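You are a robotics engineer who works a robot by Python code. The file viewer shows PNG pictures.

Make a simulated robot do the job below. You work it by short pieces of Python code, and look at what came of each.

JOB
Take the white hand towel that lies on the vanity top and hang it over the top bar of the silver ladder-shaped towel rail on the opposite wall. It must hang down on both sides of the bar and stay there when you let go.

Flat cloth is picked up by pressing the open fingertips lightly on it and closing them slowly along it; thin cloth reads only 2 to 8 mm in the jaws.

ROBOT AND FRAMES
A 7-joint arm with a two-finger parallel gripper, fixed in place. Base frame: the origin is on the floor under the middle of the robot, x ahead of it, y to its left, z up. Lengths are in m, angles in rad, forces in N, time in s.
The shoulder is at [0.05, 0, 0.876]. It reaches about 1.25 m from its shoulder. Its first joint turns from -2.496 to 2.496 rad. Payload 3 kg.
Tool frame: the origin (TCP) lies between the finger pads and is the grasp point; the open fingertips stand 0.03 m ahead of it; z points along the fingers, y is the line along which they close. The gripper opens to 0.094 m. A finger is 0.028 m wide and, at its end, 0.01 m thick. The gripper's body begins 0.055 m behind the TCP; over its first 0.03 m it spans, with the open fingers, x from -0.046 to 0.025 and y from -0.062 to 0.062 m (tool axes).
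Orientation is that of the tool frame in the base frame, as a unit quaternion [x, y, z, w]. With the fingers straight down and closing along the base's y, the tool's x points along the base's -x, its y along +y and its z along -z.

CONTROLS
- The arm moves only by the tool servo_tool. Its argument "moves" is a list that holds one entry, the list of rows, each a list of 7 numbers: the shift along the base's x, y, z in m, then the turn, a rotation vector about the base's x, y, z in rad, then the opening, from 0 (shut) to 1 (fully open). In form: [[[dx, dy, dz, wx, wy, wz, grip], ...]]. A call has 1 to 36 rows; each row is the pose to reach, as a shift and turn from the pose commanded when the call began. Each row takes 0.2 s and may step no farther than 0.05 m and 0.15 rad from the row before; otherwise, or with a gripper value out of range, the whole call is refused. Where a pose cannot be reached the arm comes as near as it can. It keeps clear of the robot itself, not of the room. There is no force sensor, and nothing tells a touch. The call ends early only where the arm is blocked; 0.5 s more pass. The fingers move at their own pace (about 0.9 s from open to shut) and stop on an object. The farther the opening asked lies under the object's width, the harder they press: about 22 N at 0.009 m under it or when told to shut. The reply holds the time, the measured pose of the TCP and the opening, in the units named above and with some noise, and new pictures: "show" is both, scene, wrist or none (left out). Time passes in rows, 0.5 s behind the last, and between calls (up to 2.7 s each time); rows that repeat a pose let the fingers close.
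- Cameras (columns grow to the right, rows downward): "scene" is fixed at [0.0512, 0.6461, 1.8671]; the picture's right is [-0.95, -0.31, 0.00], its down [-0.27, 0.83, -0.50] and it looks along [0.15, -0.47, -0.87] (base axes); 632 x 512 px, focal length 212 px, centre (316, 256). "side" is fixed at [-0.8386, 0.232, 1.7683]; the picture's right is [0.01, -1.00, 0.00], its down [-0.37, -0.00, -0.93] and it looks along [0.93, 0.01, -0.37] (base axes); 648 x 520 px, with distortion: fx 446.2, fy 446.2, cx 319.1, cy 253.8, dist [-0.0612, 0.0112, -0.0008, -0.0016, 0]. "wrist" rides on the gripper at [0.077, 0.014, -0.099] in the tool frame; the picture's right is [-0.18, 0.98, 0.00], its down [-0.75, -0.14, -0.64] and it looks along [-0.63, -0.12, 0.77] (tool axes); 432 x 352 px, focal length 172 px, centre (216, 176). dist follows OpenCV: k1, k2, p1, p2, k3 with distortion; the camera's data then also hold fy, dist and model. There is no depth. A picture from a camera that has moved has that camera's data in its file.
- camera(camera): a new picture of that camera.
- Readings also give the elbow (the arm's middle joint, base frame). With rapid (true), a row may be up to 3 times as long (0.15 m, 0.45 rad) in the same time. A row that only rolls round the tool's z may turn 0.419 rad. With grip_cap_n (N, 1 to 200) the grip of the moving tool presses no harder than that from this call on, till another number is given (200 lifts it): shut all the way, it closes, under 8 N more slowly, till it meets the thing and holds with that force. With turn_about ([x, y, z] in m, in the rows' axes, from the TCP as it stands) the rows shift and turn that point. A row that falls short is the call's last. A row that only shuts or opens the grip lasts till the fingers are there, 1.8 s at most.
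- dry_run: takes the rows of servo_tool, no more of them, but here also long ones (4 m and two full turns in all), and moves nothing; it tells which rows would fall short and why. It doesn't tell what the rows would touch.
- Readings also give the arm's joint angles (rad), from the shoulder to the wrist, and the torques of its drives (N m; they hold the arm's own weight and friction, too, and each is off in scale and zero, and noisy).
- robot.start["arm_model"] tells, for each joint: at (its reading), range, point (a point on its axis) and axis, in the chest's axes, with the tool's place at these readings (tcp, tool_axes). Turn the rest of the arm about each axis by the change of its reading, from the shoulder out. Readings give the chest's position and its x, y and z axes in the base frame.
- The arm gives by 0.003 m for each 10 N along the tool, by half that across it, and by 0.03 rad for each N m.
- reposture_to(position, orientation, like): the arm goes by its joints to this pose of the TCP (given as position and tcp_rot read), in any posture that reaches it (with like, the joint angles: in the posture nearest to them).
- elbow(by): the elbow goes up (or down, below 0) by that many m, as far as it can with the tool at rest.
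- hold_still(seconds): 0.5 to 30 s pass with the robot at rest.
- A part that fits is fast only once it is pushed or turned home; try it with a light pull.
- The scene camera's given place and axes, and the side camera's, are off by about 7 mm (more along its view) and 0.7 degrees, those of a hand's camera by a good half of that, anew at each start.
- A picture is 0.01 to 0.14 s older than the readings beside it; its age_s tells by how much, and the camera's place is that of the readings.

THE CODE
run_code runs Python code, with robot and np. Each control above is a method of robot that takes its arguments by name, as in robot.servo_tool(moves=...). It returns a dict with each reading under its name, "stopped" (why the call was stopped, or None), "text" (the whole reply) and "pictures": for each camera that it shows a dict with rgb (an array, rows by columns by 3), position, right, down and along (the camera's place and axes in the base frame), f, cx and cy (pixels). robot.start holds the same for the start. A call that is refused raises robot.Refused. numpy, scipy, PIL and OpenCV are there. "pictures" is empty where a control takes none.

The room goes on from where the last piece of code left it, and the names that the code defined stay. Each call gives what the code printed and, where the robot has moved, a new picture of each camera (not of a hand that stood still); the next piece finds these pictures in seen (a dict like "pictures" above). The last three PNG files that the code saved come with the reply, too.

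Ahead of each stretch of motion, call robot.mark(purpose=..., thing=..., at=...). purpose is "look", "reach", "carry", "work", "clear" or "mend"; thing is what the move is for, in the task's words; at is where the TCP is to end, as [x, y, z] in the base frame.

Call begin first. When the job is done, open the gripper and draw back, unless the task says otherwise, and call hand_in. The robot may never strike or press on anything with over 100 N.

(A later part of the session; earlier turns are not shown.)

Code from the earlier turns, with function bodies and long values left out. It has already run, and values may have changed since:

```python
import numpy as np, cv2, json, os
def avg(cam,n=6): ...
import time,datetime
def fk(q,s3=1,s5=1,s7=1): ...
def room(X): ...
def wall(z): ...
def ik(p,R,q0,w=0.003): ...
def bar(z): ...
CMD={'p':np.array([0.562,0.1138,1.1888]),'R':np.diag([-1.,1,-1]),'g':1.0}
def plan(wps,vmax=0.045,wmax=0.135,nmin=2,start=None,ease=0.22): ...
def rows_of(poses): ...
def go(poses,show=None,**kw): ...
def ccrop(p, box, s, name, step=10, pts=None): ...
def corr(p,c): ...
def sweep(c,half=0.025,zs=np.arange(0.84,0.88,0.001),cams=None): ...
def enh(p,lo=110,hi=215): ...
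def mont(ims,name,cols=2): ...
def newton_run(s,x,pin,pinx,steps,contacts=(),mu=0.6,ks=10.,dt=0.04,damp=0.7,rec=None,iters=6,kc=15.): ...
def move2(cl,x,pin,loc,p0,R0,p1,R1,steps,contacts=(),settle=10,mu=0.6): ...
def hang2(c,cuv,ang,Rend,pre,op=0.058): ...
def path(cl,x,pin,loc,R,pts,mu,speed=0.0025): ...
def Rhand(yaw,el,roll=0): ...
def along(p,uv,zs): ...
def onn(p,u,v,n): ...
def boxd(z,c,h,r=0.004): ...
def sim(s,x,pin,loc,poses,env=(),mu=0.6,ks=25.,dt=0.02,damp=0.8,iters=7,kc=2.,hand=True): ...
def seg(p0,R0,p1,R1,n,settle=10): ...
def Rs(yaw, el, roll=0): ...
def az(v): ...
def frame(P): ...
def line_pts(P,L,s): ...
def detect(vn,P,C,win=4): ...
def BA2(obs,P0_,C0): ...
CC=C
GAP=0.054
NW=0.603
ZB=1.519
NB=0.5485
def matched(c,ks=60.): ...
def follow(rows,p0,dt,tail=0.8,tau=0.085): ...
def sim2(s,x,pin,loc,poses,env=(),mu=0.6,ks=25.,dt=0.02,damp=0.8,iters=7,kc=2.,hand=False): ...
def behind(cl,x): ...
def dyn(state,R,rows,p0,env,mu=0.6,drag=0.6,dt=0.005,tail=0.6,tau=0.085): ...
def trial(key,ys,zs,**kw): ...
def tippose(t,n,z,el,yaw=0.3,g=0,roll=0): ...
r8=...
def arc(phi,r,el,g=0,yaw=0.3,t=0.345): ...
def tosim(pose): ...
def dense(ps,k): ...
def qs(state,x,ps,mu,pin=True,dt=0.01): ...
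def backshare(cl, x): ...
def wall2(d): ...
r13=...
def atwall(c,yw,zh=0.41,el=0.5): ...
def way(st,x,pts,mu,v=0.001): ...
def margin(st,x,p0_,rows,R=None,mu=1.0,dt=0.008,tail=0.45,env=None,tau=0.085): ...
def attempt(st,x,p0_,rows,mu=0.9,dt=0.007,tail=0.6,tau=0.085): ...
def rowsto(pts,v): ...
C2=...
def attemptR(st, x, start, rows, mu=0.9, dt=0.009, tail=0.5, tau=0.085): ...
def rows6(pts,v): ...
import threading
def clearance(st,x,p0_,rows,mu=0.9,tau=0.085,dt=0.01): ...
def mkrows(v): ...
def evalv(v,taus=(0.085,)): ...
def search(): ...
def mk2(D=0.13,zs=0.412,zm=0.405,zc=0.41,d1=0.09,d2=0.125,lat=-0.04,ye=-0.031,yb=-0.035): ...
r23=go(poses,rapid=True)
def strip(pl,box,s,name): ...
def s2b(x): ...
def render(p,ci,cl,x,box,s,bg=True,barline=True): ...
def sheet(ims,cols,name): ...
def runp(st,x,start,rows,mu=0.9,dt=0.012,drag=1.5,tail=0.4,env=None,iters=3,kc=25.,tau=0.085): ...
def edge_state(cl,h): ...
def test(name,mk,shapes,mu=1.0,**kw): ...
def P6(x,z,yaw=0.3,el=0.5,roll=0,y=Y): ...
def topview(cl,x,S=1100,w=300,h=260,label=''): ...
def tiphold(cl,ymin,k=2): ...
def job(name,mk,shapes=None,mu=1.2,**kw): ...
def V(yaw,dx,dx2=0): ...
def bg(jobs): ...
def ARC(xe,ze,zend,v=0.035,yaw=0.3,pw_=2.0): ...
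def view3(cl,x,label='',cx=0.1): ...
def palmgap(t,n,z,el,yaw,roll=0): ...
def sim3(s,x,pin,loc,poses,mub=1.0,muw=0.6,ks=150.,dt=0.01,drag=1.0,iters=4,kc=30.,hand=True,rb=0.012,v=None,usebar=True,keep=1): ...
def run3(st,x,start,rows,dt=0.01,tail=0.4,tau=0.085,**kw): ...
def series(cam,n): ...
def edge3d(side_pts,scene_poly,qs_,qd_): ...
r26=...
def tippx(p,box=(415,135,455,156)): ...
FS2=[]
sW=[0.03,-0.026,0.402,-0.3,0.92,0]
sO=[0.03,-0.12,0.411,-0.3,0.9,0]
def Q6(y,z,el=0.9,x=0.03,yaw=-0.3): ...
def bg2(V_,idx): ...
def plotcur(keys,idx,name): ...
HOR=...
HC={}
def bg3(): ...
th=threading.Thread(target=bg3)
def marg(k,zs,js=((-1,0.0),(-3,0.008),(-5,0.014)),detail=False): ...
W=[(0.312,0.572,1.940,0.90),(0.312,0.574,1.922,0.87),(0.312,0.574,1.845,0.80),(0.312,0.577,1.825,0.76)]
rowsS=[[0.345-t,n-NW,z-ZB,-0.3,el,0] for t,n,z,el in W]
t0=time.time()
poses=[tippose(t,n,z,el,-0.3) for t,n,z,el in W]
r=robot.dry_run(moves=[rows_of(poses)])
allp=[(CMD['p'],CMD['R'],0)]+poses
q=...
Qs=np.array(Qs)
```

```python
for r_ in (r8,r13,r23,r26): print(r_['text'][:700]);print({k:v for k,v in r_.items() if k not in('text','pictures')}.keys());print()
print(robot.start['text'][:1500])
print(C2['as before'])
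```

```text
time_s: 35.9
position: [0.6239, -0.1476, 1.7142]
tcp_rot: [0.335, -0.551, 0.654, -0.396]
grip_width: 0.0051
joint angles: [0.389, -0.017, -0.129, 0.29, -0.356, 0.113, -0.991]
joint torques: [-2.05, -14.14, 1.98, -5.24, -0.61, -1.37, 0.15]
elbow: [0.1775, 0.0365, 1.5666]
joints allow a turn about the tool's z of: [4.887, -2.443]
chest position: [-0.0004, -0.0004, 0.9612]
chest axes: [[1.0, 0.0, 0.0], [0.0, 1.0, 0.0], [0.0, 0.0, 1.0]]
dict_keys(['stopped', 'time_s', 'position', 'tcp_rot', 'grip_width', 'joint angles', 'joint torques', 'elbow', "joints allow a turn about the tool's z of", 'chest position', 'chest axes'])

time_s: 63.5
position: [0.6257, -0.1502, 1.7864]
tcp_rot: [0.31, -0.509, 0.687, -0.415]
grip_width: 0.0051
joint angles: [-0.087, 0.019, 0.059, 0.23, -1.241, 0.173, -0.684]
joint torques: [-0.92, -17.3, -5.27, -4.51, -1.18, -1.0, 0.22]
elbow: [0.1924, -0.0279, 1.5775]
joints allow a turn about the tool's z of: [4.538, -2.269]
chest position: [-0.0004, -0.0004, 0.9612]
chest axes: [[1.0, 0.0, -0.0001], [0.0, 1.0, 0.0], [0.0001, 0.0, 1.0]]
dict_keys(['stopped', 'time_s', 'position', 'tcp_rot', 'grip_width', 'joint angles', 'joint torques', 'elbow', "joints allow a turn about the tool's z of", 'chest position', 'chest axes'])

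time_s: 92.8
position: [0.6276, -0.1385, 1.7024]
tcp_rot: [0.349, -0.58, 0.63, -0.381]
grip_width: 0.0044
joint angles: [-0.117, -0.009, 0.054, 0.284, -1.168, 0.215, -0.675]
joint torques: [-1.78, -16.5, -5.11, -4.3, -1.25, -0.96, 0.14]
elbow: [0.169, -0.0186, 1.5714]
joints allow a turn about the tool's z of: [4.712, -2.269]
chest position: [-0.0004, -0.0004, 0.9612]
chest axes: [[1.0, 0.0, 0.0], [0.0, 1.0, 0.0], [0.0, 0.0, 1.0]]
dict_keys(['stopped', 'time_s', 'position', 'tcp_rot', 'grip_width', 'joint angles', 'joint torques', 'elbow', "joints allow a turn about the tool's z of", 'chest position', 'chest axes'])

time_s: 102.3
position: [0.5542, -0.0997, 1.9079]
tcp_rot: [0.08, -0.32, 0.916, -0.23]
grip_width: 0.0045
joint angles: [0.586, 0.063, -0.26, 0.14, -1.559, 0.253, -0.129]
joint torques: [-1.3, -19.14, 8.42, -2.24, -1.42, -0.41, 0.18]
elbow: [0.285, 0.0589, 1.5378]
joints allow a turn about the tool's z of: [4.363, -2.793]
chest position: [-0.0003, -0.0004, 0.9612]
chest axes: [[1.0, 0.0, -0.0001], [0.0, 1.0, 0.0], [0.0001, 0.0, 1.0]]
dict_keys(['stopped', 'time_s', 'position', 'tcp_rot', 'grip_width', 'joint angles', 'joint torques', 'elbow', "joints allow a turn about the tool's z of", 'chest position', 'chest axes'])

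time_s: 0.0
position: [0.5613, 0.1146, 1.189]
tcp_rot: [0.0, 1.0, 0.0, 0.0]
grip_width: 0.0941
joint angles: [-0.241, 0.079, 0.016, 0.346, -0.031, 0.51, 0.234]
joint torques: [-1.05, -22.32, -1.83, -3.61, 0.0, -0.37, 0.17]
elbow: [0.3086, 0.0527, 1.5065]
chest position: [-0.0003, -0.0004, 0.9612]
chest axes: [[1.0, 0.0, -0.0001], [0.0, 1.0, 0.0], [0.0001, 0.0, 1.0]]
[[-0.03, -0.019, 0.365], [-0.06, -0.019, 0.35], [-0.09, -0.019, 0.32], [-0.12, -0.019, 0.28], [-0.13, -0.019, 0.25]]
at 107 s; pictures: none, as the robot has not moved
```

```python
HOR={'w3':HOR['w3'],'w4':[-0.14,-0.16,-0.094,-0.029],'w4e':[-0.14,-0.16,-0.085,-0.029]}
def bg3():
    for k,ys in HOR.items():
        if k=='w3': continue
        for i,tau in ((0,0.11),(1,0.06),(2,0.11),(0,0.06),(4,0.085)):
            st,x1,x3=FS2[i];rows=[Q6(y,0.411) for y in ys]+[Q6(-0.027,0.411)]*3
            _,h=run3(st,x3,sO,rows,dt=0.008,drag=1.2,usebar=False,tail=0.15,muw=0.8,tau=tau);HC[(k,i,tau)]=h[:,st[0].idx[-1]]
th=threading.Thread(target=bg3);th.start();th.join(100)
for k,ys in HOR.items():
    for z0 in (0.417,0.422):
        for d1 in (0.04,0.05,0.06):
            zs=list(np.linspace(0.411,z0,5)[1:])+[z0-d1,z0-d1-0.06,z0-d1-0.08]
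            m=np.array(marg(k,zs,detail=True));print(k,z0,d1,'min',m.min(0),'mean',m.mean(0))
```

```text
w3 0.417 0.04 min [ 0.017  0.027 -0.026] mean [0.021 0.039 0.01 ]
w3 0.417 0.05 min [ 0.013  0.033 -0.006] mean [0.018 0.039 0.024]
w3 0.417 0.06 min [0.009 0.032 0.016] mean [0.014 0.037 0.035]
w3 0.422 0.04 min [ 0.022  0.023 -0.026] mean [0.026 0.034 0.007]
w3 0.422 0.05 min [ 0.017  0.029 -0.006] mean [0.022 0.041 0.02 ]
w3 0.422 0.06 min [ 0.013  0.035 -0.006] mean [0.019 0.04  0.027]
w4 0.417 0.04 min [ 0.019  0.021 -0.029] mean [0.021 0.038 0.01 ]
w4 0.417 0.05 min [ 0.015  0.032 -0.008] mean [0.017 0.038 0.026]
w4 0.417 0.06 min [ 0.011  0.033 -0.008] mean [0.014 0.037 0.033]
w4 0.422 0.04 min [ 0.024  0.016 -0.029] mean [0.026 0.034 0.008]
w4 0.422 0.05 min [ 0.02   0.026 -0.007] mean [0.022 0.04  0.022]
w4 0.422 0.06 min [ 0.016  0.034 -0.008] mean [0.019 0.039 0.029]
w4e 0.417 0.04 min [ 0.022  0.022 -0.028] mean [0.023 0.036 0.007]
w4e 0.417 0.05 min [ 0.018  0.03  -0.006] mean [0.02  0.039 0.022]
w4e 0.417 0.06 min [ 0.015  0.036 -0.006] mean [0.017 0.038 0.029]
w4e 0.422 0.04 min [ 0.026  0.016 -0.028] mean [ 0.028  0.031 -0.01 ]
w4e 0.422 0.05 min [ 0.023  0.024 -0.028] mean [0.025 0.039 0.01 ]
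w4e 0.422 0.06 min [ 0.019  0.032 -0.006] mean [0.021 0.041 0.025]
at 107 s; pictures: none, as the robot has not moved
```

```python
W=[(0.312,0.463,1.933,0.9),(0.309,0.443,1.936,0.9),(0.304,0.509,1.939,0.91),(0.300,0.572,1.941,0.92),(0.300,0.574,1.880,0.86),(0.300,0.575,1.822,0.78),(0.300,0.577,1.808,0.74)]
poses=[tippose(t,n,z,el,-0.3) for t,n,z,el in W]
print([round(palmgap(t,n,z,el,-0.3),3) for t,n,z,el in W])
r=robot.dry_run(moves=[rows_of(poses)]);print(r['text'])
if 'every row is in reach' in r['text']:
    print('start',robot.hold_still(seconds=0.5)['time_s'])
    robot.mark(purpose="carry",thing="white hand towel",at=[float(x) for x in poses[-1][0]])
    r27=go(poses,rapid=True)
    D27=avg('side',8);S27=avg('scene',8)
    sheet([ccrop(S27,(170,0,300,130),7,None,10),ccrop(D27,(400,30,510,210),5,None,10)],2,'m2.png')
```

```text
[np.float64(0.13), np.float64(0.15), np.float64(0.083), np.float64(0.019), np.float64(0.023), np.float64(0.03), np.float64(0.032)]
every row is in reach
start 107.9
stopped None t 111.4 room [0.305 0.555 1.787] err [-0.001 -0.    -0.001] rot err [0.003 0.001 0.004] w 0.0045
  q [0.538, 0.042, -0.279, 0.253, -1.674, 0.269, 0.23] tau [-0.88, -17.73, 7.55, -3.36, -1.5, 0.03, 0.2] elbow [0.248 0.166 1.516]
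at 112 s; pictures: scene, wrist, side, m2.png
```

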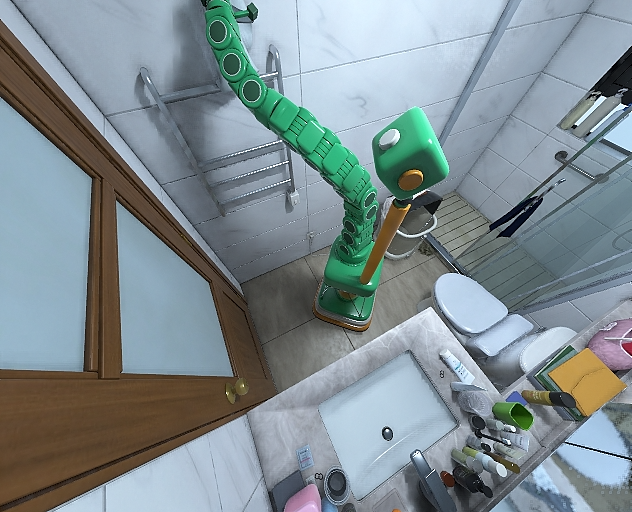

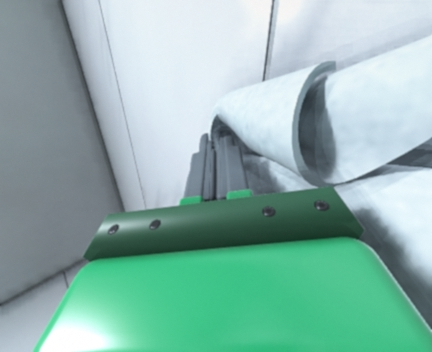

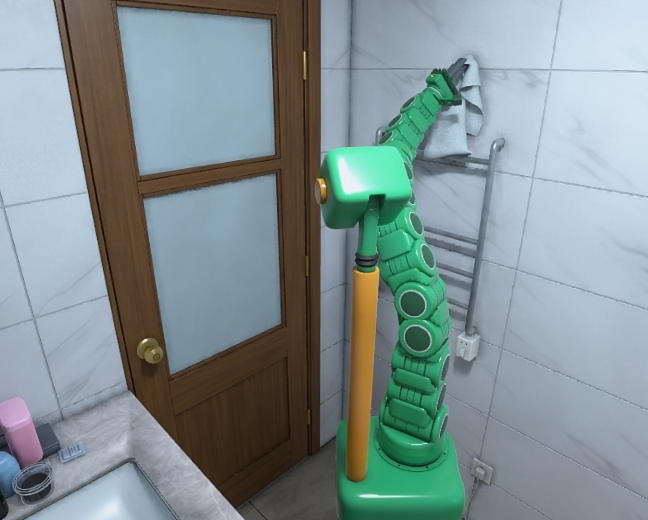

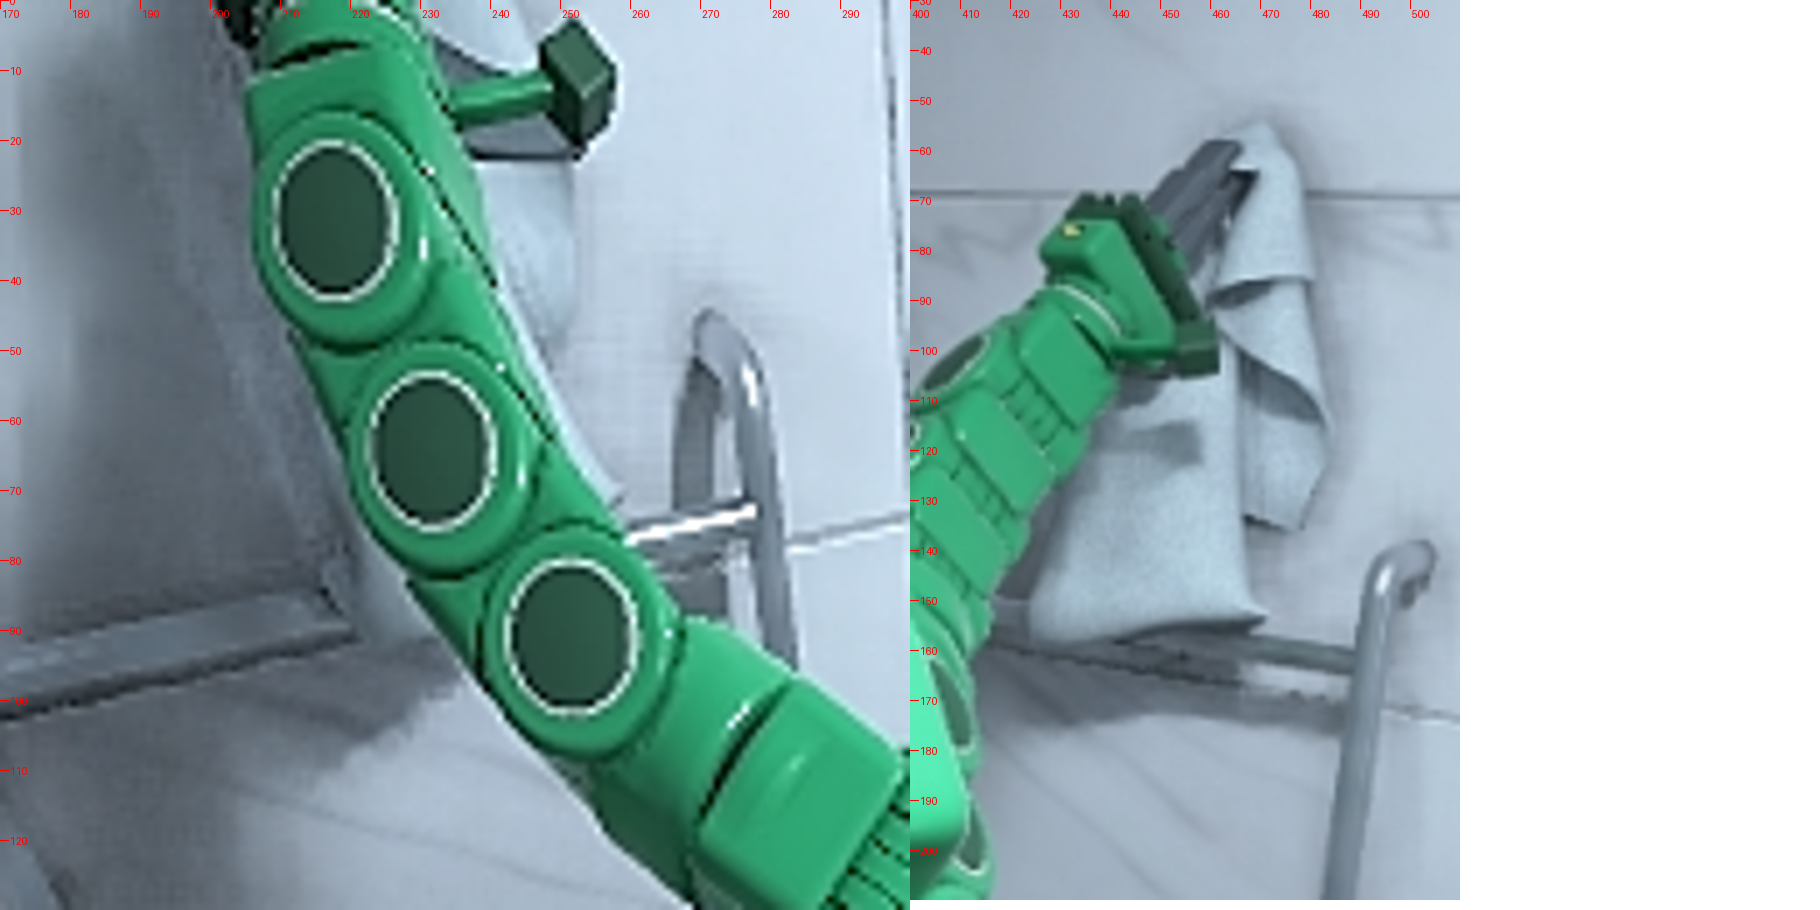

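```python
D27=avg('side',20);S27=avg('scene',16)
ccrop(enh(D27,60,190),(410,130,490,195),13,'m.png',5)
ccrop(enh(S27,50,190),(200,55,280,125),13,'m2.png',5)
```

```text
at 112 s; pictures: m.png, m2.png
```

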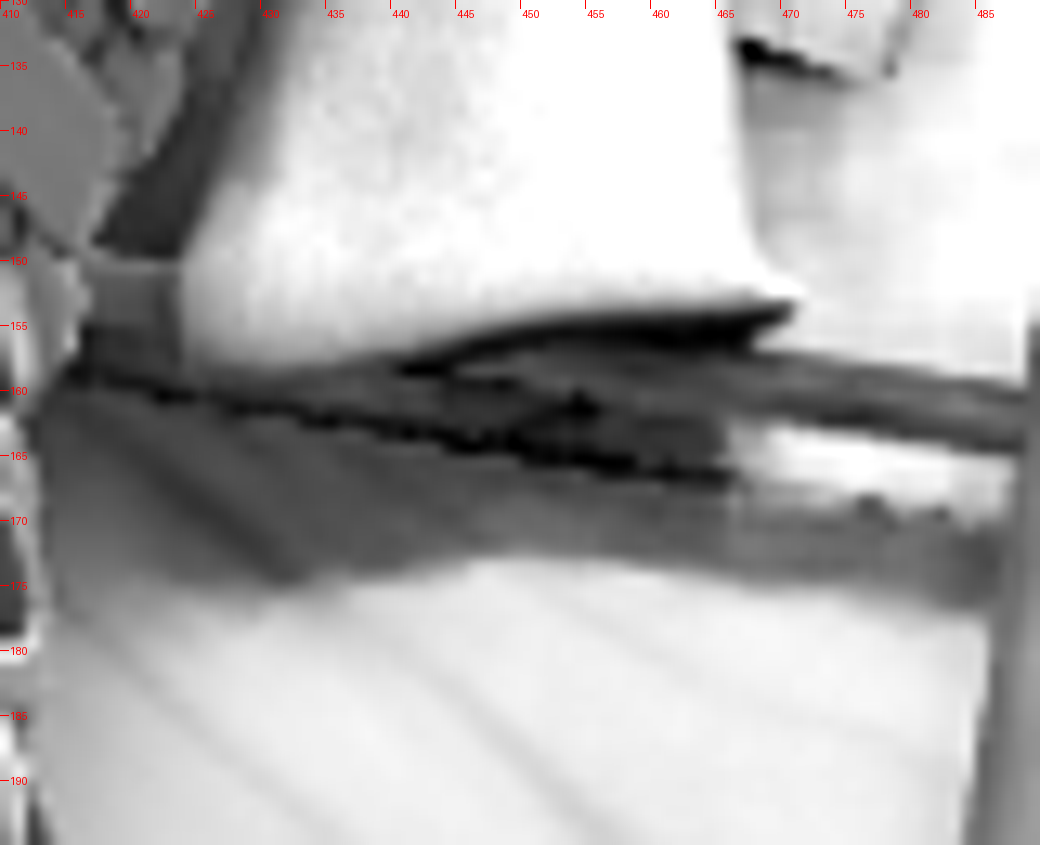

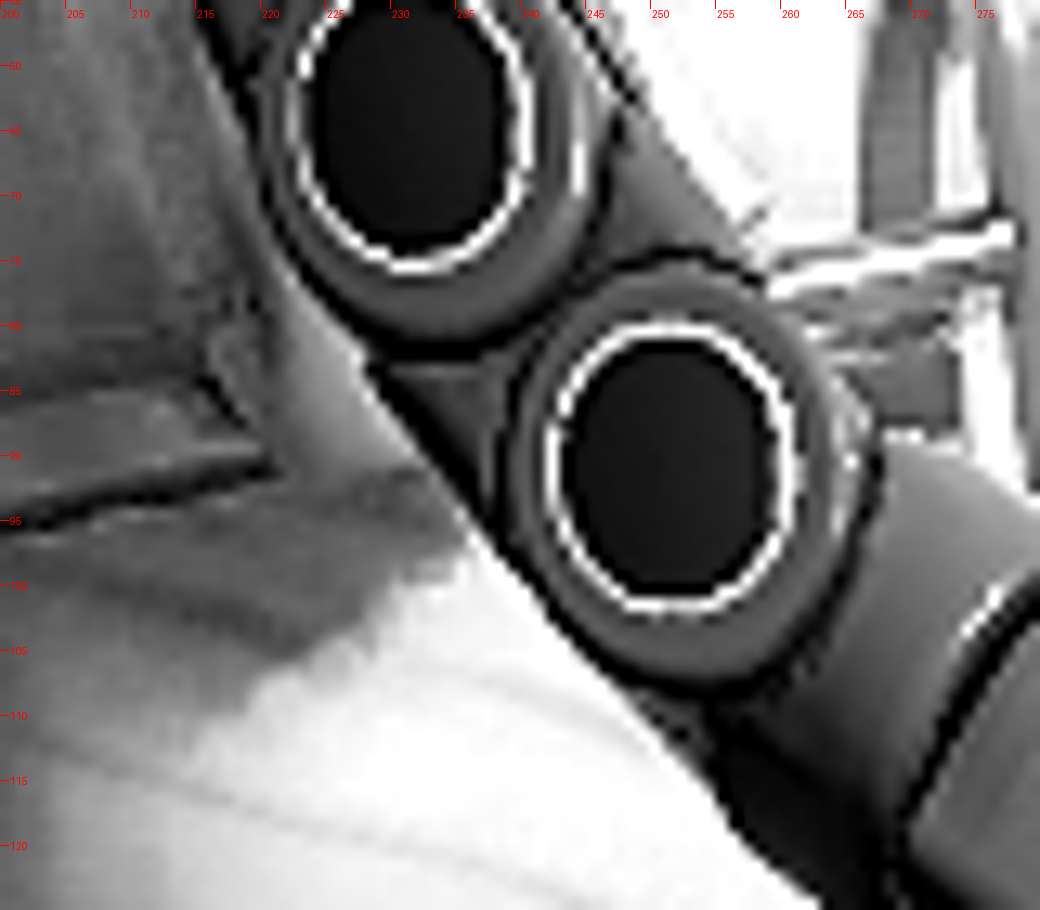

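```python
tgt=tippose(0.300,0.579,1.858,0.9,-0.3)
poses=plan([tgt],vmax=0.018,wmax=0.1)
print(len(poses),palmgap(0.3,0.579,1.858,0.9,-0.3))
r=robot.dry_run(moves=[rows_of(poses)]);print(r['text'])
if 'every row is in reach' in r['text']:
    robot.mark(purpose="mend",thing="white hand towel",at=[float(x) for x in poses[-1][0]])
    r28=go(poses)
    D28=avg('side',14);S28=avg('scene',10)
    sheet([ccrop(S28,(170,0,300,130),7,None,10),ccrop(D28,(400,30,510,210),5,None,10)],2,'m2.png')
    ccrop(enh(D28,60,190),(410,120,490,195),13,'m.png',5)
```

```text
4 0.014485910352268205
every row is in reach
stopped None t 113.0 room [0.305 0.56  1.836] err [-0.    -0.001  0.002] rot err [ 0.006 -0.001  0.001] w 0.0045
  q [0.674, 0.07, -0.29, 0.197, -1.778, 0.262, 0.283] tau [-1.18, -18.64, 9.03, -3.63, -1.33, 0.0, 0.16] elbow [0.244 0.207 1.51 ]
at 113 s; pictures: scene, wrist, side, m2.png, m.png
```

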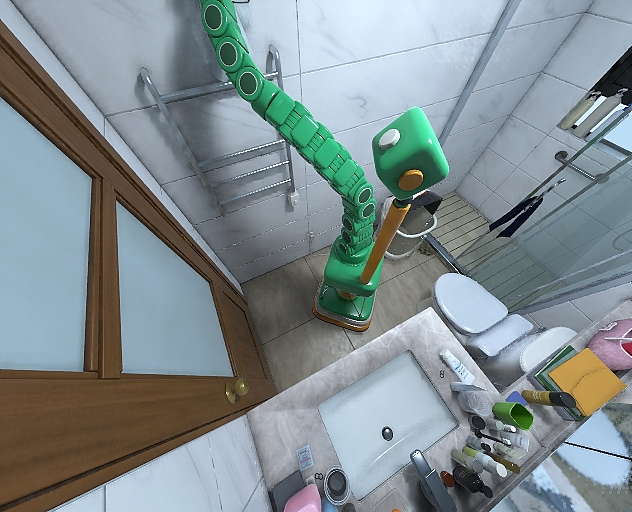

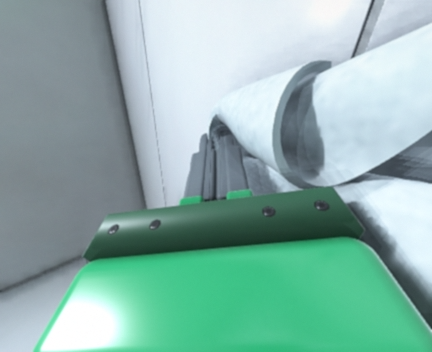

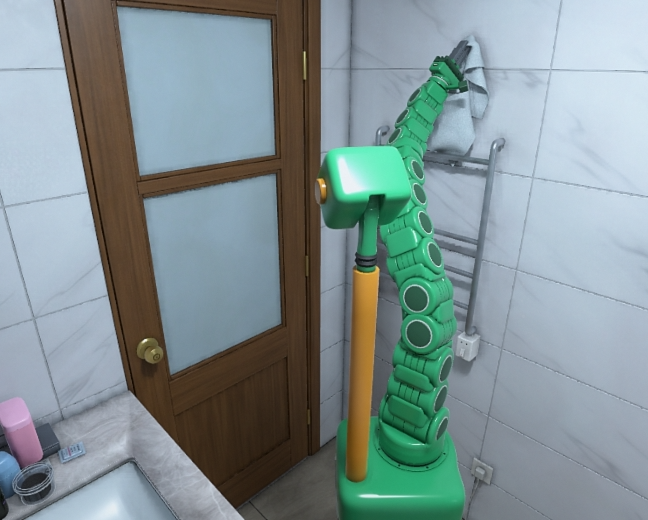

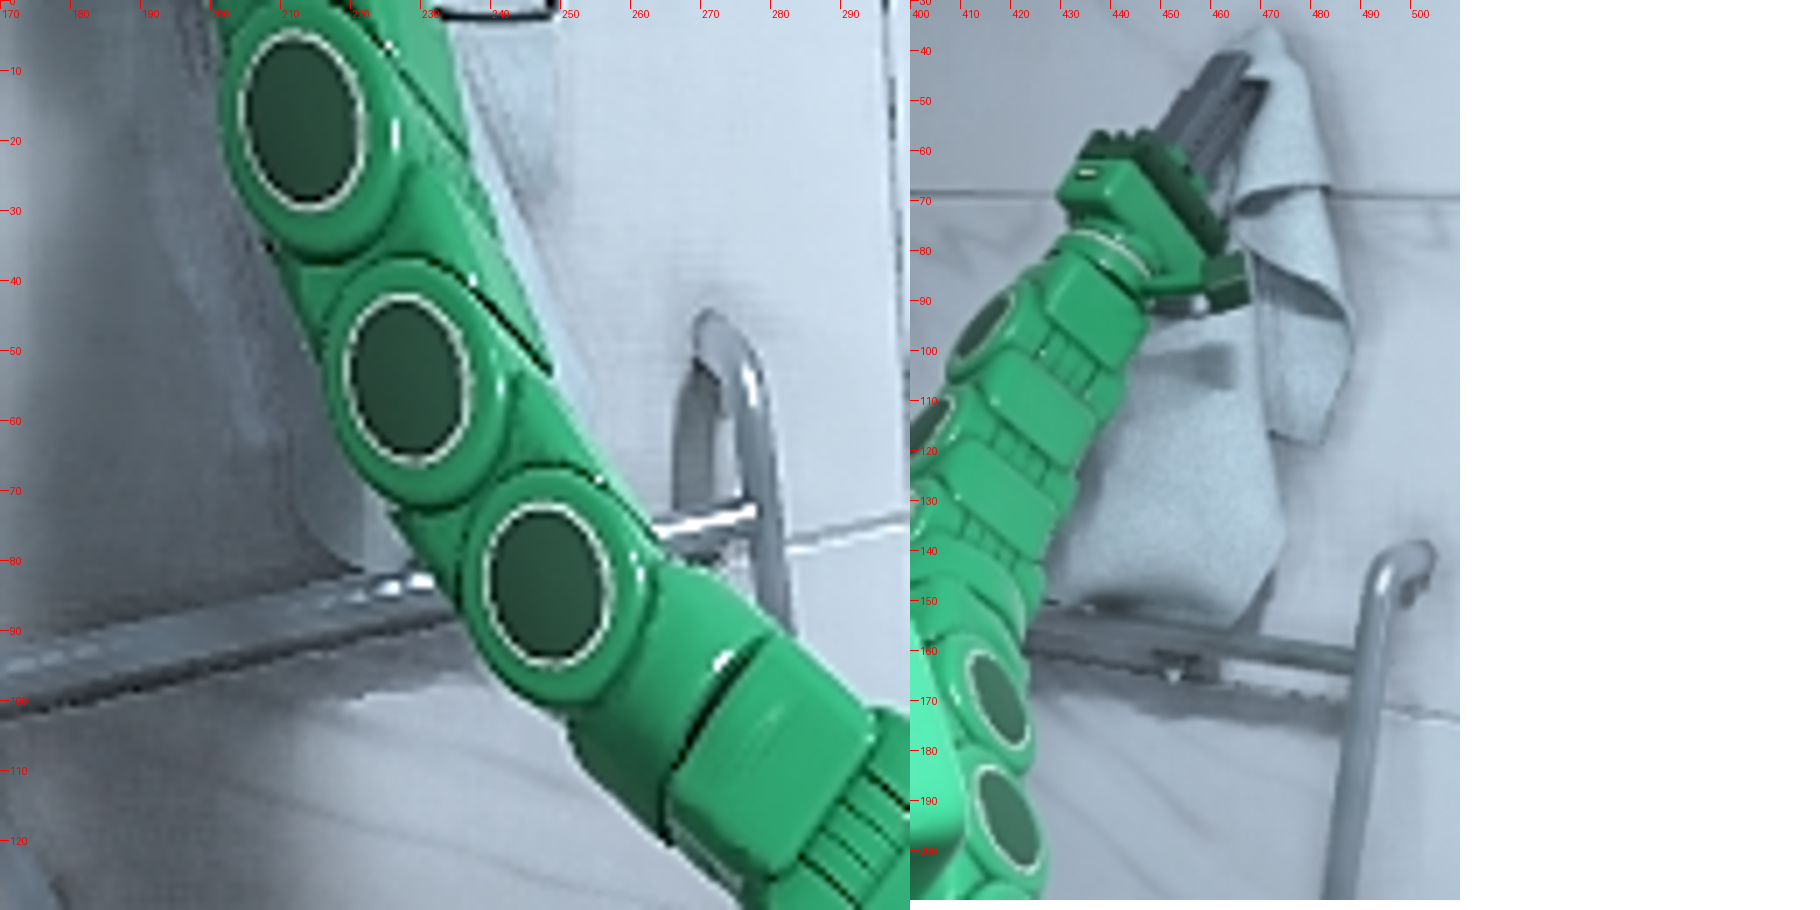

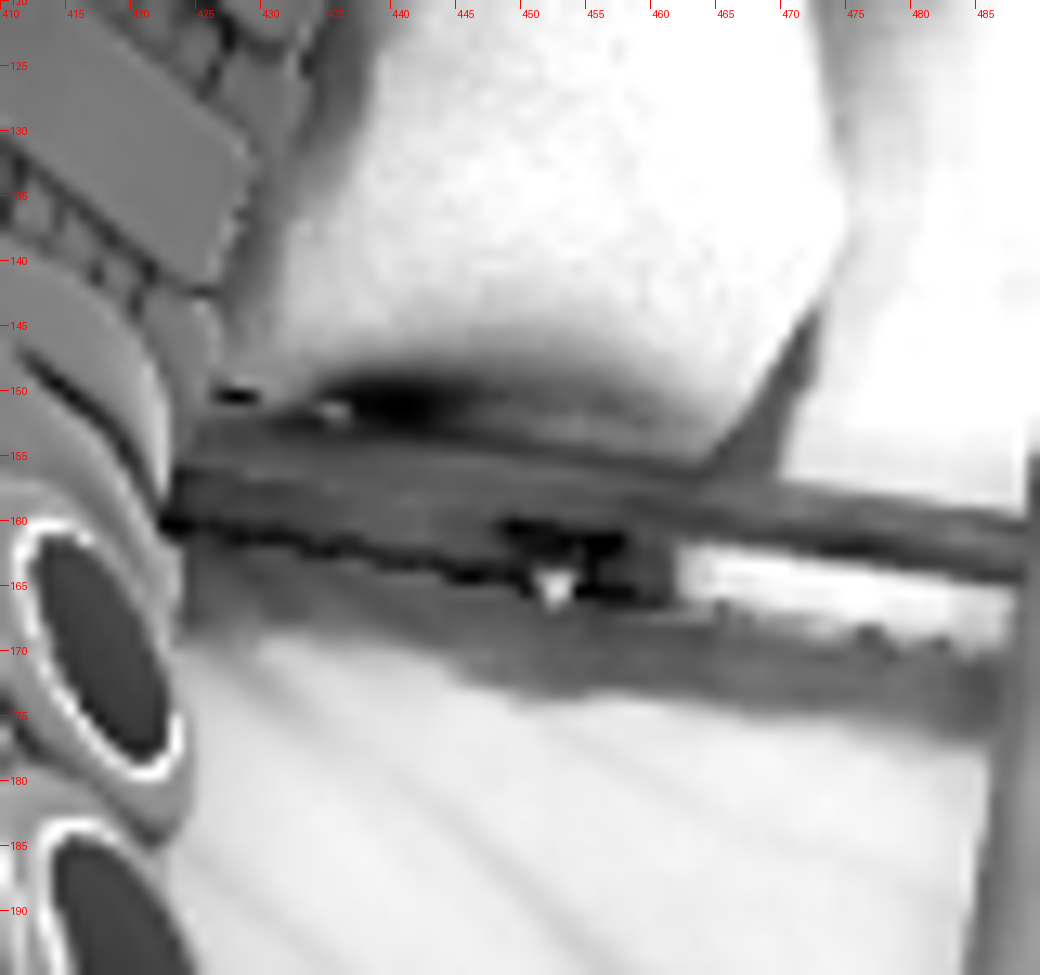

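```python
S28=avg('scene',20);ccrop(enh(S28,55,170),(195,45,255,105),16,'m.png',5)
qs_=corr(S28,CC[0]);qd_=corr(D28,CC[1])
print(room(onn(qd_,452.5,166.5,0.57)),room(onn(qd_,452.5,166.5,0.59)),room(onn(qd_,431,152,0.55)),room(onn(qs_,222,81,0.55)),room(onn(qs_,212,72,0.57)))
TR2=[]
for st,x1,x3 in FS2:
    cl=st[0];x=x1;y0=x[cl.idx[-1,-1],1]
    for ym in np.linspace(min(y0,-0.036),-0.030,3):
        x,h=runp(st,x,sW,[sW],env=[wall,tiphold(cl,ym)],tail=0.0,drag=5)
    dep=sW[2]-x[cl.idx[-1,-1],2];zt=dep-0.018;sT=Q6(-0.025,zt)
    x,h=runp(st,x,sW,rows6([sW,sT],0.03),env=[wall,bar,tiphold(cl,-0.03)],tail=0.3,drag=4)
    x,h=run3(st,x,sT,[sT],tail=0.3,drag=4,dt=0.015,mub=1.2)
    TR2.append((st,x,sT));print(round(zt,3),edge_state(cl,h),x[cl.idx[-1],1].min().round(3),x[cl.idx[-1,-1]])
sheet([topview(st[0],x,h=150) for st,x,p in TR2],5,'m2.png')
```

```text
[0.299 0.57  1.484] [0.31 0.59 1.48] [0.372 0.55  1.525] [0.374 0.55  1.531] [0.396 0.57  1.554]
0.354 ^^^^^^^^^^'''ooooBB -0.061 [ 0.058 -0.03  -0.019]
0.355 ^^^^^^^^^^^^ooooBBB -0.054 [ 0.073 -0.005 -0.02 ]
0.359 ^^^^^^^^^^''''oooBB -0.065 [ 0.041 -0.029 -0.017]
0.357 ^^^^^^^^^^^^^ooooBB -0.053 [ 0.062 -0.009 -0.018]
0.357 ^^^^^^^^^^^^'ooooBB -0.063 [ 0.058 -0.023 -0.017]
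at 113 s; pictures: m.png, m2.png
```

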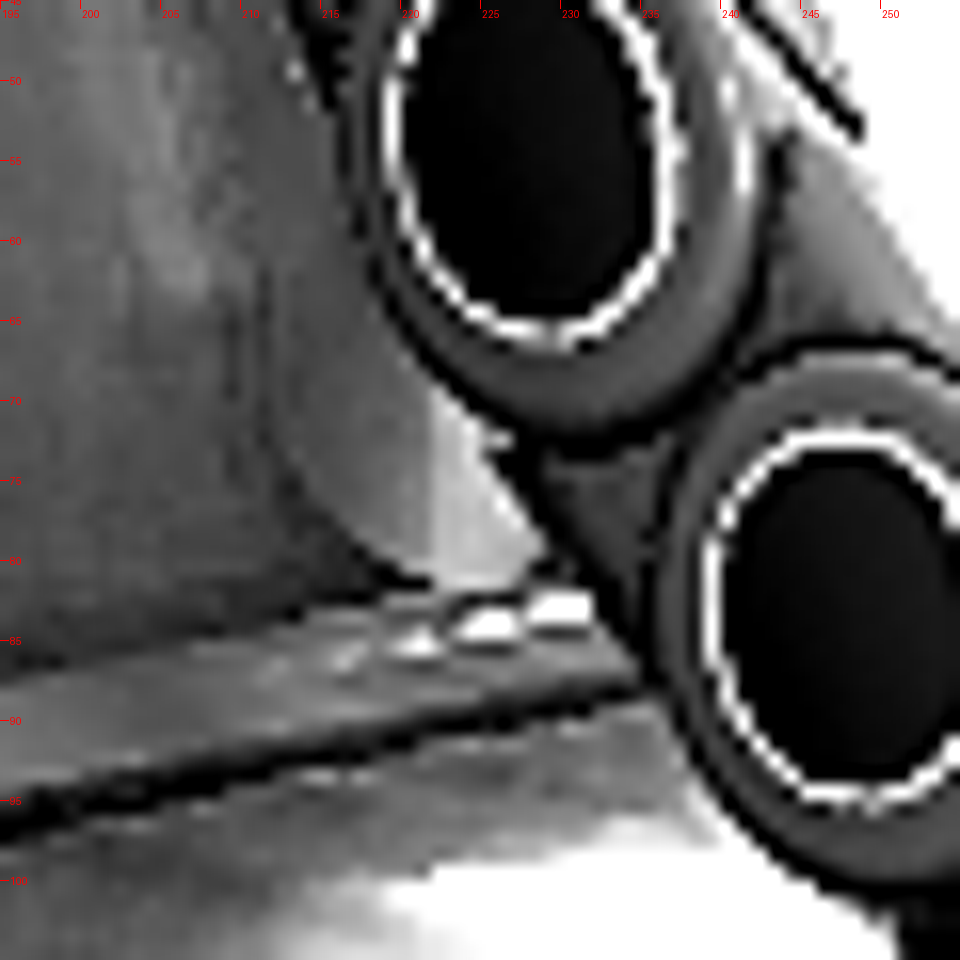

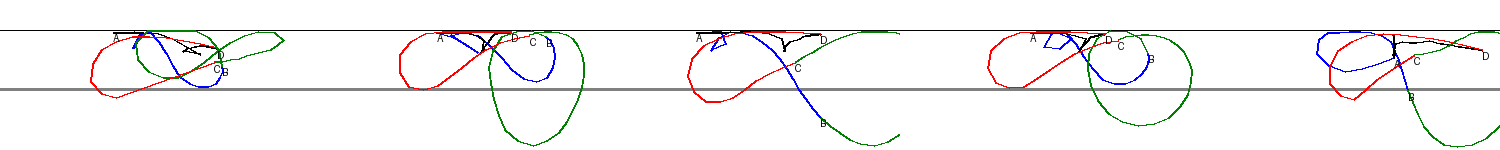

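```python
RQ={}
def job3(name,mk,idx=(0,1,2,4),**kw):
    out=[]
    for i in idx:
        st,x,s_=TR2[i];x1,h=run3(st,x,s_,mk(s_),dt=0.015,drag=1.5,mub=1.5,muw=0.8,iters=4,**kw);out.append((edge_state(st[0],h),x1))
    RQ[name]=out
def OPT(yaw,el,dx1,dx2,v=0.02):
    def f(s_):
        a=[s_[0]+dx1,-0.025,s_[2],yaw,el,0];b=[s_[0]+dx1+dx2,-0.025,0.28,yaw,el,0]
        return rows6([s_,a],0.025)+rows6([a,b],v)
    return f
J=[('straight',OPT(-0.3,0.9,0.001,0)),('yaw-.75',OPT(-0.75,0.75,0.001,0)),('right.05',OPT(-0.3,0.9,0.03,0.04,0.025)),('left.07',OPT(-0.3,0.9,-0.05,-0.05,0.03)),('yaw+right',OPT(-0.75,0.75,0.03,0.03,0.025)),('yaw0.2',OPT(0.2,0.9,0.001,0))]
def bg4(J):
    for n_,m_ in J: job3(n_,m_)
th=threading.Thread(target=bg4,args=(J,));th.start();th.join(115)
for k,v in RQ.items(): print(k.ljust(12),[a for a,b in v])
```

```text
straight     ['BBBBBoooooFFoooBBBF', 'oooooooooFoooBBBBBB', 'BBBBoooooooFFoooooo', 'BBBBBBooooooFoooooo']
yaw-.75      ['BBBBBBBoooooBBBBBBB', 'BBBooooFoooooBBBBFF', 'BBBBBoooooFFFooooBB', 'oooooBBBooooooooooo']
right.05     ['BBoooooooooooBBBFFF', 'BBBBBoooooooooBBFFF', 'BBBBoooooooFooooBBB', 'ooooooooooooooooooB']
left.07      ['BBBBBBBBBBBBBBBBBBB', 'oooooooooooooBBBBBB', 'BBBBBBBBBBBBBBBBBBB', 'ooooooooooooFoooooo']
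yaw+right    ['ooooooooooooBBBBBBB', 'BBBBBBBBBBBBBBBBBBB', 'BBBBBoooooFoooBBBFF', 'ooooooooFFFFFoooooo']
yaw0.2       ['oooooooooooFoooBBFF', 'ooooooooooooooBBFFF', 'BBBBooooFFFFFoooo^^', 'ooooBBBBooooFooooo^']
at 113 s; pictures: none, as the robot has not moved
```

```python
RQ={}
def PATH(pts,v):
    return lambda s_:rows6([s_]+[[s_[0]+dx,-0.025,s_[2]+dz,yaw,el,0] for dx,dz,yaw,el in pts],v)
J=[('L.10 flat,then down',PATH([(-0.10,0,-0.3,0.9),(-0.14,-0.09,-0.3,0.9)],0.03)),
   ('L.14 ramp',PATH([(-0.05,-0.01,-0.3,0.9),(-0.15,-0.09,-0.3,0.9)],0.03)),
   ('L.10 yaw-.6',PATH([(-0.05,0,-0.5,0.85),(-0.11,-0.09,-0.6,0.8)],0.03)),
   ('L.14 fast',PATH([(-0.09,-0.005,-0.3,0.9),(-0.14,-0.09,-0.3,0.9)],0.048)),
   ('L.14 arc',PATH([(-0.06,-0.008,-0.3,0.9),(-0.12,-0.03,-0.3,0.9),(-0.16,-0.06,-0.3,0.9),(-0.16,-0.10,-0.3,0.9)],0.03)),
   ('R.07 flat, L',PATH([(0.06,0,-0.3,0.9),(0.0,-0.02,-0.3,0.9),(-0.08,-0.09,-0.3,0.9)],0.03)),
   ('L.10 flat, back R',PATH([(-0.10,0,-0.3,0.9),(-0.04,-0.02,-0.3,0.9),(0.0,-0.09,-0.3,0.9)],0.03))]
def bg4(J):
    for n_,m_ in J: job3(n_,m_,idx=(0,1,2,3,4))
th=threading.Thread(target=bg4,args=(J,));th.start();th.join(115)
for k,v in RQ.items(): print(k.ljust(20),[a for a,b in v])
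```

```text
L.10 flat,then down  ['BBBBBBBBBBBBBBBBBBB', 'BBBBBBBBBBBBBBBBBBB', 'BBBBBBBBBBBBBBBBBBB', 'BBBBBBBBBBBBBBBBBBB', 'BBBBBBBBBBBBBBBBBBB']
L.14 ramp            ['oBBBBBoooooooooBBBB', "''''oooooooooooBBBB", 'BBBBBBBBBBBBBBBBBBB', 'BBBBBBBBBBBBBBBBBBB', '^ooooBBBoooFFFFoooo']
L.10 yaw-.6          ['BBBBooooooooooBBFFF', 'BBBBBBBBBBBBBBBBBBB', '^^ooooooooooooooooo', 'BBBBBBBBBBBBBBBBBBB', 'oooooFFooFFFFoooooo']
L.14 fast            ['BBBBBBBBBBBBBBBBBBB', 'BBBBBBBBBBBBBBBBBBB', 'BBBBBBooooooooooooo', 'BBBBBBBBBBBBBBBBBBB', 'BBBBBBBBooooFFooooo']
L.14 arc             ['ooooooooooooBBBBBBB', 'BBBBBBBBBoBBBBBBBBB', 'BBBBBBooooooooooooB', 'BBBBBBBBBBBBBBBBBBB', 'BBBBBBBBooooooooooo']
at 113 s; pictures: none, as the robot has not moved
```

```python
th.join(115)
for k,v in RQ.items(): print(k.ljust(20),[a for a,b in v])
```

```text
L.10 flat,then down  ['BBBBBBBBBBBBBBBBBBB', 'BBBBBBBBBBBBBBBBBBB', 'BBBBBBBBBBBBBBBBBBB', 'BBBBBBBBBBBBBBBBBBB', 'BBBBBBBBBBBBBBBBBBB']
L.14 ramp            ['oBBBBBoooooooooBBBB', "''''oooooooooooBBBB", 'BBBBBBBBBBBBBBBBBBB', 'BBBBBBBBBBBBBBBBBBB', '^ooooBBBoooFFFFoooo']
L.10 yaw-.6          ['BBBBooooooooooBBFFF', 'BBBBBBBBBBBBBBBBBBB', '^^ooooooooooooooooo', 'BBBBBBBBBBBBBBBBBBB', 'oooooFFooFFFFoooooo']
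L.14 fast            ['BBBBBBBBBBBBBBBBBBB', 'BBBBBBBBBBBBBBBBBBB', 'BBBBBBooooooooooooo', 'BBBBBBBBBBBBBBBBBBB', 'BBBBBBBBooooFFooooo']
L.14 arc             ['ooooooooooooBBBBBBB', 'BBBBBBBBBoBBBBBBBBB', 'BBBBBBooooooooooooB', 'BBBBBBBBBBBBBBBBBBB', 'BBBBBBBBooooooooooo']
R.07 flat, L         ['ooooFFFFFFFooooBBBB', 'BBBBBoooooooooBBBBB', 'BBBBBBooooFFFoooooo', 'oooooFFFoooooBBBBBB', 'BBBBBBBBoooFFFFFFFF']
L.10 flat, back R    ['BBBBBoooooooooBBBFF', 'BBBBoooooooooBBBBFF', 'BBBBBooooooFoooBBFF', 'BBBBBoooooooBBBBBFF', 'BBBBBBooooooooooBBB']
at 113 s; pictures: none, as the robot has not moved
```

```python
ims=[]
mk=PATH([(-0.10,0,-0.3,0.9),(-0.14,-0.09,-0.3,0.9)],0.03)
for i in (0,2):
    st,x,s_=TR2[i];x1,h=run3(st,x,s_,mk(s_),dt=0.015,drag=1.5,mub=1.5,muw=0.8)
    for k in (0,25,45,60,75,len(h)-1): ims.append(topview(st[0],h[k]+[0.04,0,0],h=130,label=f'{k*0.015:.2f} tipz {h[k][st[0].idx[-1,-1],2]:.3f}'))
sheet(ims,6,'m.png')
RQ={}
def job4(name,mk,idx=(0,1,2,3,4),mub=1.5,muw=0.8,drag=1.5):
    out=[]
    for i in idx:
        st,x,s_=TR2[i];x1,h=run3(st,x,s_,mk(s_),dt=0.015,drag=drag,mub=mub,muw=muw,iters=4);out.append((edge_state(st[0],h),x1))
    RQ[name]=out
J=[('muw.4',mk,dict(muw=0.4)),('muw1.3',mk,dict(muw=1.3)),('slow',PATH([(-0.10,0,-0.3,0.9),(-0.14,-0.09,-0.3,0.9)],0.018),{}),('deeper',PATH([(-0.10,-0.012,-0.3,0.9),(-0.14,-0.09,-0.3,0.9)],0.03),{}),('higher',PATH([(-0.10,0.006,-0.3,0.9),(-0.14,-0.09,-0.3,0.9)],0.03),{}),('L.13 then straight',PATH([(-0.13,0,-0.3,0.9),(-0.14,-0.09,-0.3,0.9)],0.03),{})]
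def bg5(J):
    for n_,m_,kw_ in J: job4(n_,m_,**kw_)
th=threading.Thread(target=bg5,args=(J,));th.start();th.join(100)
```

```text
at 113 s; pictures: m.png
```

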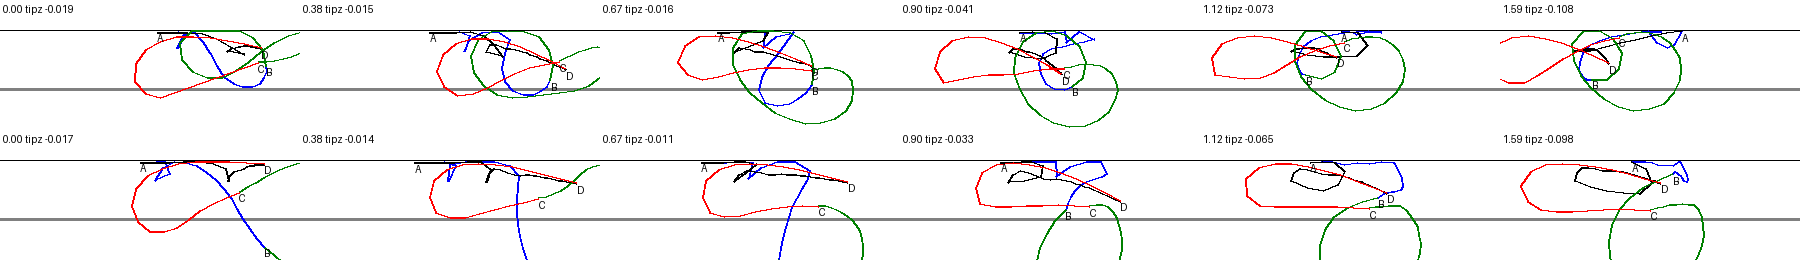

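```python
th.join(115)
for k,v in RQ.items(): print(k.ljust(20),[a for a,b in v])
```

```text
muw.4                ['ooooooooooooooBBFFF', 'BBBBBBBBBBBBBBBBBBB', 'ooooooooooFFooooooo', 'BBBBBBBBBBBBBBBBBBB', 'BBBBBBBBBBBBooooooB']
muw1.3               ['oooBBBBBBBBBBBBBBBB', 'BBBBBBBBBooBBBBBBBB', 'oooooBBBBBBBBBBBBBo', 'BBBBBBBBBBBBBBBBBBB', 'ooooooBBBBBBBBBBBBB']
slow                 ['BBBBBBBBBBBBBBBBBBB', 'BBBBBBoooooooBBBBBB', 'oooBBBBBBBBBBBBBBBB', 'BBBBBBBBBoooBBBBBBB', "''''''oooFFFFFFFFFF"]
deeper               ['BBBBBBBBoooooooBBBB', 'ooooooooooBBBBBBBBB', 'BBBBBooooFFFooooooo', 'BBBBBBBBBBBBBBBBBBB', 'ooooooBBooooFFFoooo']
higher               ['BBBBBBBBBBBBBBBBBBB', 'BBBBBBBBBBBBBBBBBBB', 'oooooBBBBBBBBBBBBoo', 'BBBBBBBBBBBBBBBBBBB', 'BBBBBBBBBBBBBBBBBBB']
L.13 then straight   ['BBBBBBBBBBBBBBBBBBB', 'BBBBBBBBBBBBBBBBBBB', 'BBBBBBBBBBBBBBBBBBB', 'BBBBBBBBBBBBBBBBBBB', 'BBBBBBBBBBBBBBBBBBB']
at 113 s; pictures: none, as the robot has not moved
```

```python
W=[(0.330,0.579,1.869,0.90),(0.363,0.579,1.871,0.90),(0.396,0.579,1.871,0.90),(0.428,0.579,1.870,0.90),(0.434,0.579,1.840,0.89),(0.438,0.579,1.810,0.87),(0.440,0.579,1.785,0.83)]
poses=[tippose(t,n,z,el,-0.3) for t,n,z,el in W]
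print([round(float(palmgap(t,n,z,el,-0.3)),3) for t,n,z,el in W])
r=robot.dry_run(moves=[rows_of(poses)]);print(r['text'])
q=np.array(r28['joint angles'])
for p,R,g in poses:
    q,e1,e2=ik(p,R,q);P_=np.array([room(k) for k in fk(q)[2][-7:-1]])
    dbar=np.hypot(P_[:,1]-NB,P_[:,2]-ZB).min();dpost=np.linalg.norm(P_-[0.596,NB,1.58],axis=1).min()
    print(q,round(e1,4),'links to bar',round(dbar,3),'post',round(dpost,3))
```

```text
[0.014, 0.014, 0.014, 0.014, 0.015, 0.017, 0.022]
every row is in reach
[ 0.594  0.103 -0.268  0.16  -1.78   0.274  0.129] 0.0 links to bar 0.195 post 0.272
[ 0.498  0.141 -0.246  0.123 -1.804  0.288 -0.012] 0.0 links to bar 0.194 post 0.246
[ 0.371  0.184 -0.21   0.082 -1.864  0.296 -0.153] 0.0 links to bar 0.19 post 0.221
[ 0.158  0.237 -0.132  0.03  -1.984  0.288 -0.302] 0.0 links to bar 0.186 post 0.199
[ 0.305  0.193 -0.215  0.096 -1.922  0.323 -0.114] 0.0 links to bar 0.178 post 0.181
[ 0.359  0.166 -0.259  0.14  -1.87   0.342  0.003] 0.0 links to bar 0.161 post 0.168
[ 0.362  0.149 -0.281  0.168 -1.813  0.353  0.054] 0.0 links to bar 0.152 post 0.164
at 113 s; pictures: scene, wrist, side
```

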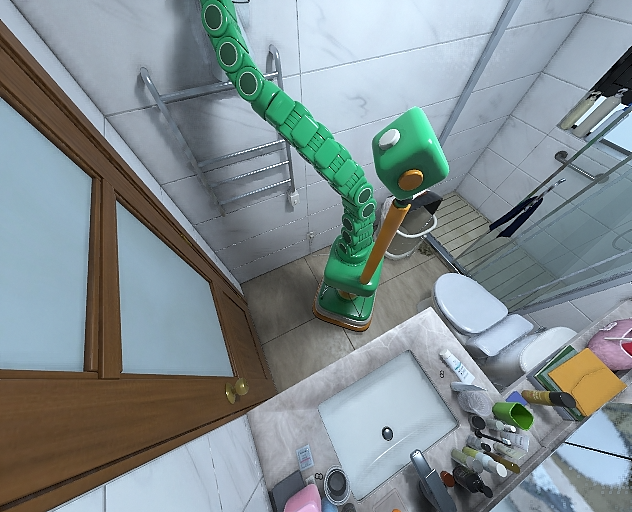

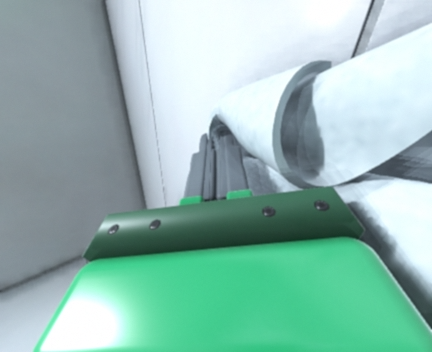

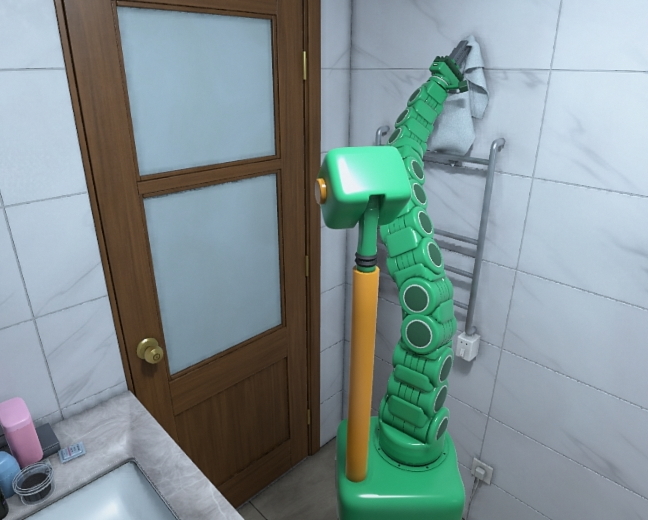

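```python
W=[(0.328,0.579,1.869,0.90,-0.30),(0.360,0.579,1.871,0.91,-0.27),(0.392,0.579,1.871,0.92,-0.23),(0.423,0.579,1.869,0.93,-0.20),(0.431,0.579,1.842,0.92,-0.20),(0.436,0.579,1.814,0.90,-0.21),(0.438,0.579,1.795,0.87,-0.22)]
poses=[tippose(t,n,z,el,yw) for t,n,z,el,yw in W]
print([round(float(palmgap(t,n,z,el,yw)),3) for t,n,z,el,yw in W])
r=robot.dry_run(moves=[rows_of(poses)]);print(r['text'])
if 'every row is in reach' in r['text']:
    robot.mark(purpose="carry",thing="white hand towel",at=[float(x) for x in poses[-1][0]])
    r29=go(poses)
    D29=avg('side',10);S29=avg('scene',10)
    sheet([ccrop(S29,(150,0,280,140),7,None,10),ccrop(D29,(380,30,500,210),5,None,10)],2,'m2.png')
```

```text
[0.014, 0.015, 0.016, 0.016, 0.017, 0.019, 0.021]
every row is in reach
stopped None t 115.4 room [0.442 0.56  1.771] err [-0.001 -0.001 -0.001] rot err [-0.005 -0.    -0.   ] w 0.0045
  q [0.609, 0.127, -0.37, 0.14, -1.637, 0.314, 0.124] tau [-1.25, -20.69, 12.08, -2.84, -1.57, -0.21, 0.27] elbow [0.315 0.228 1.463]
at 116 s; pictures: scene, wrist, side, m2.png
```

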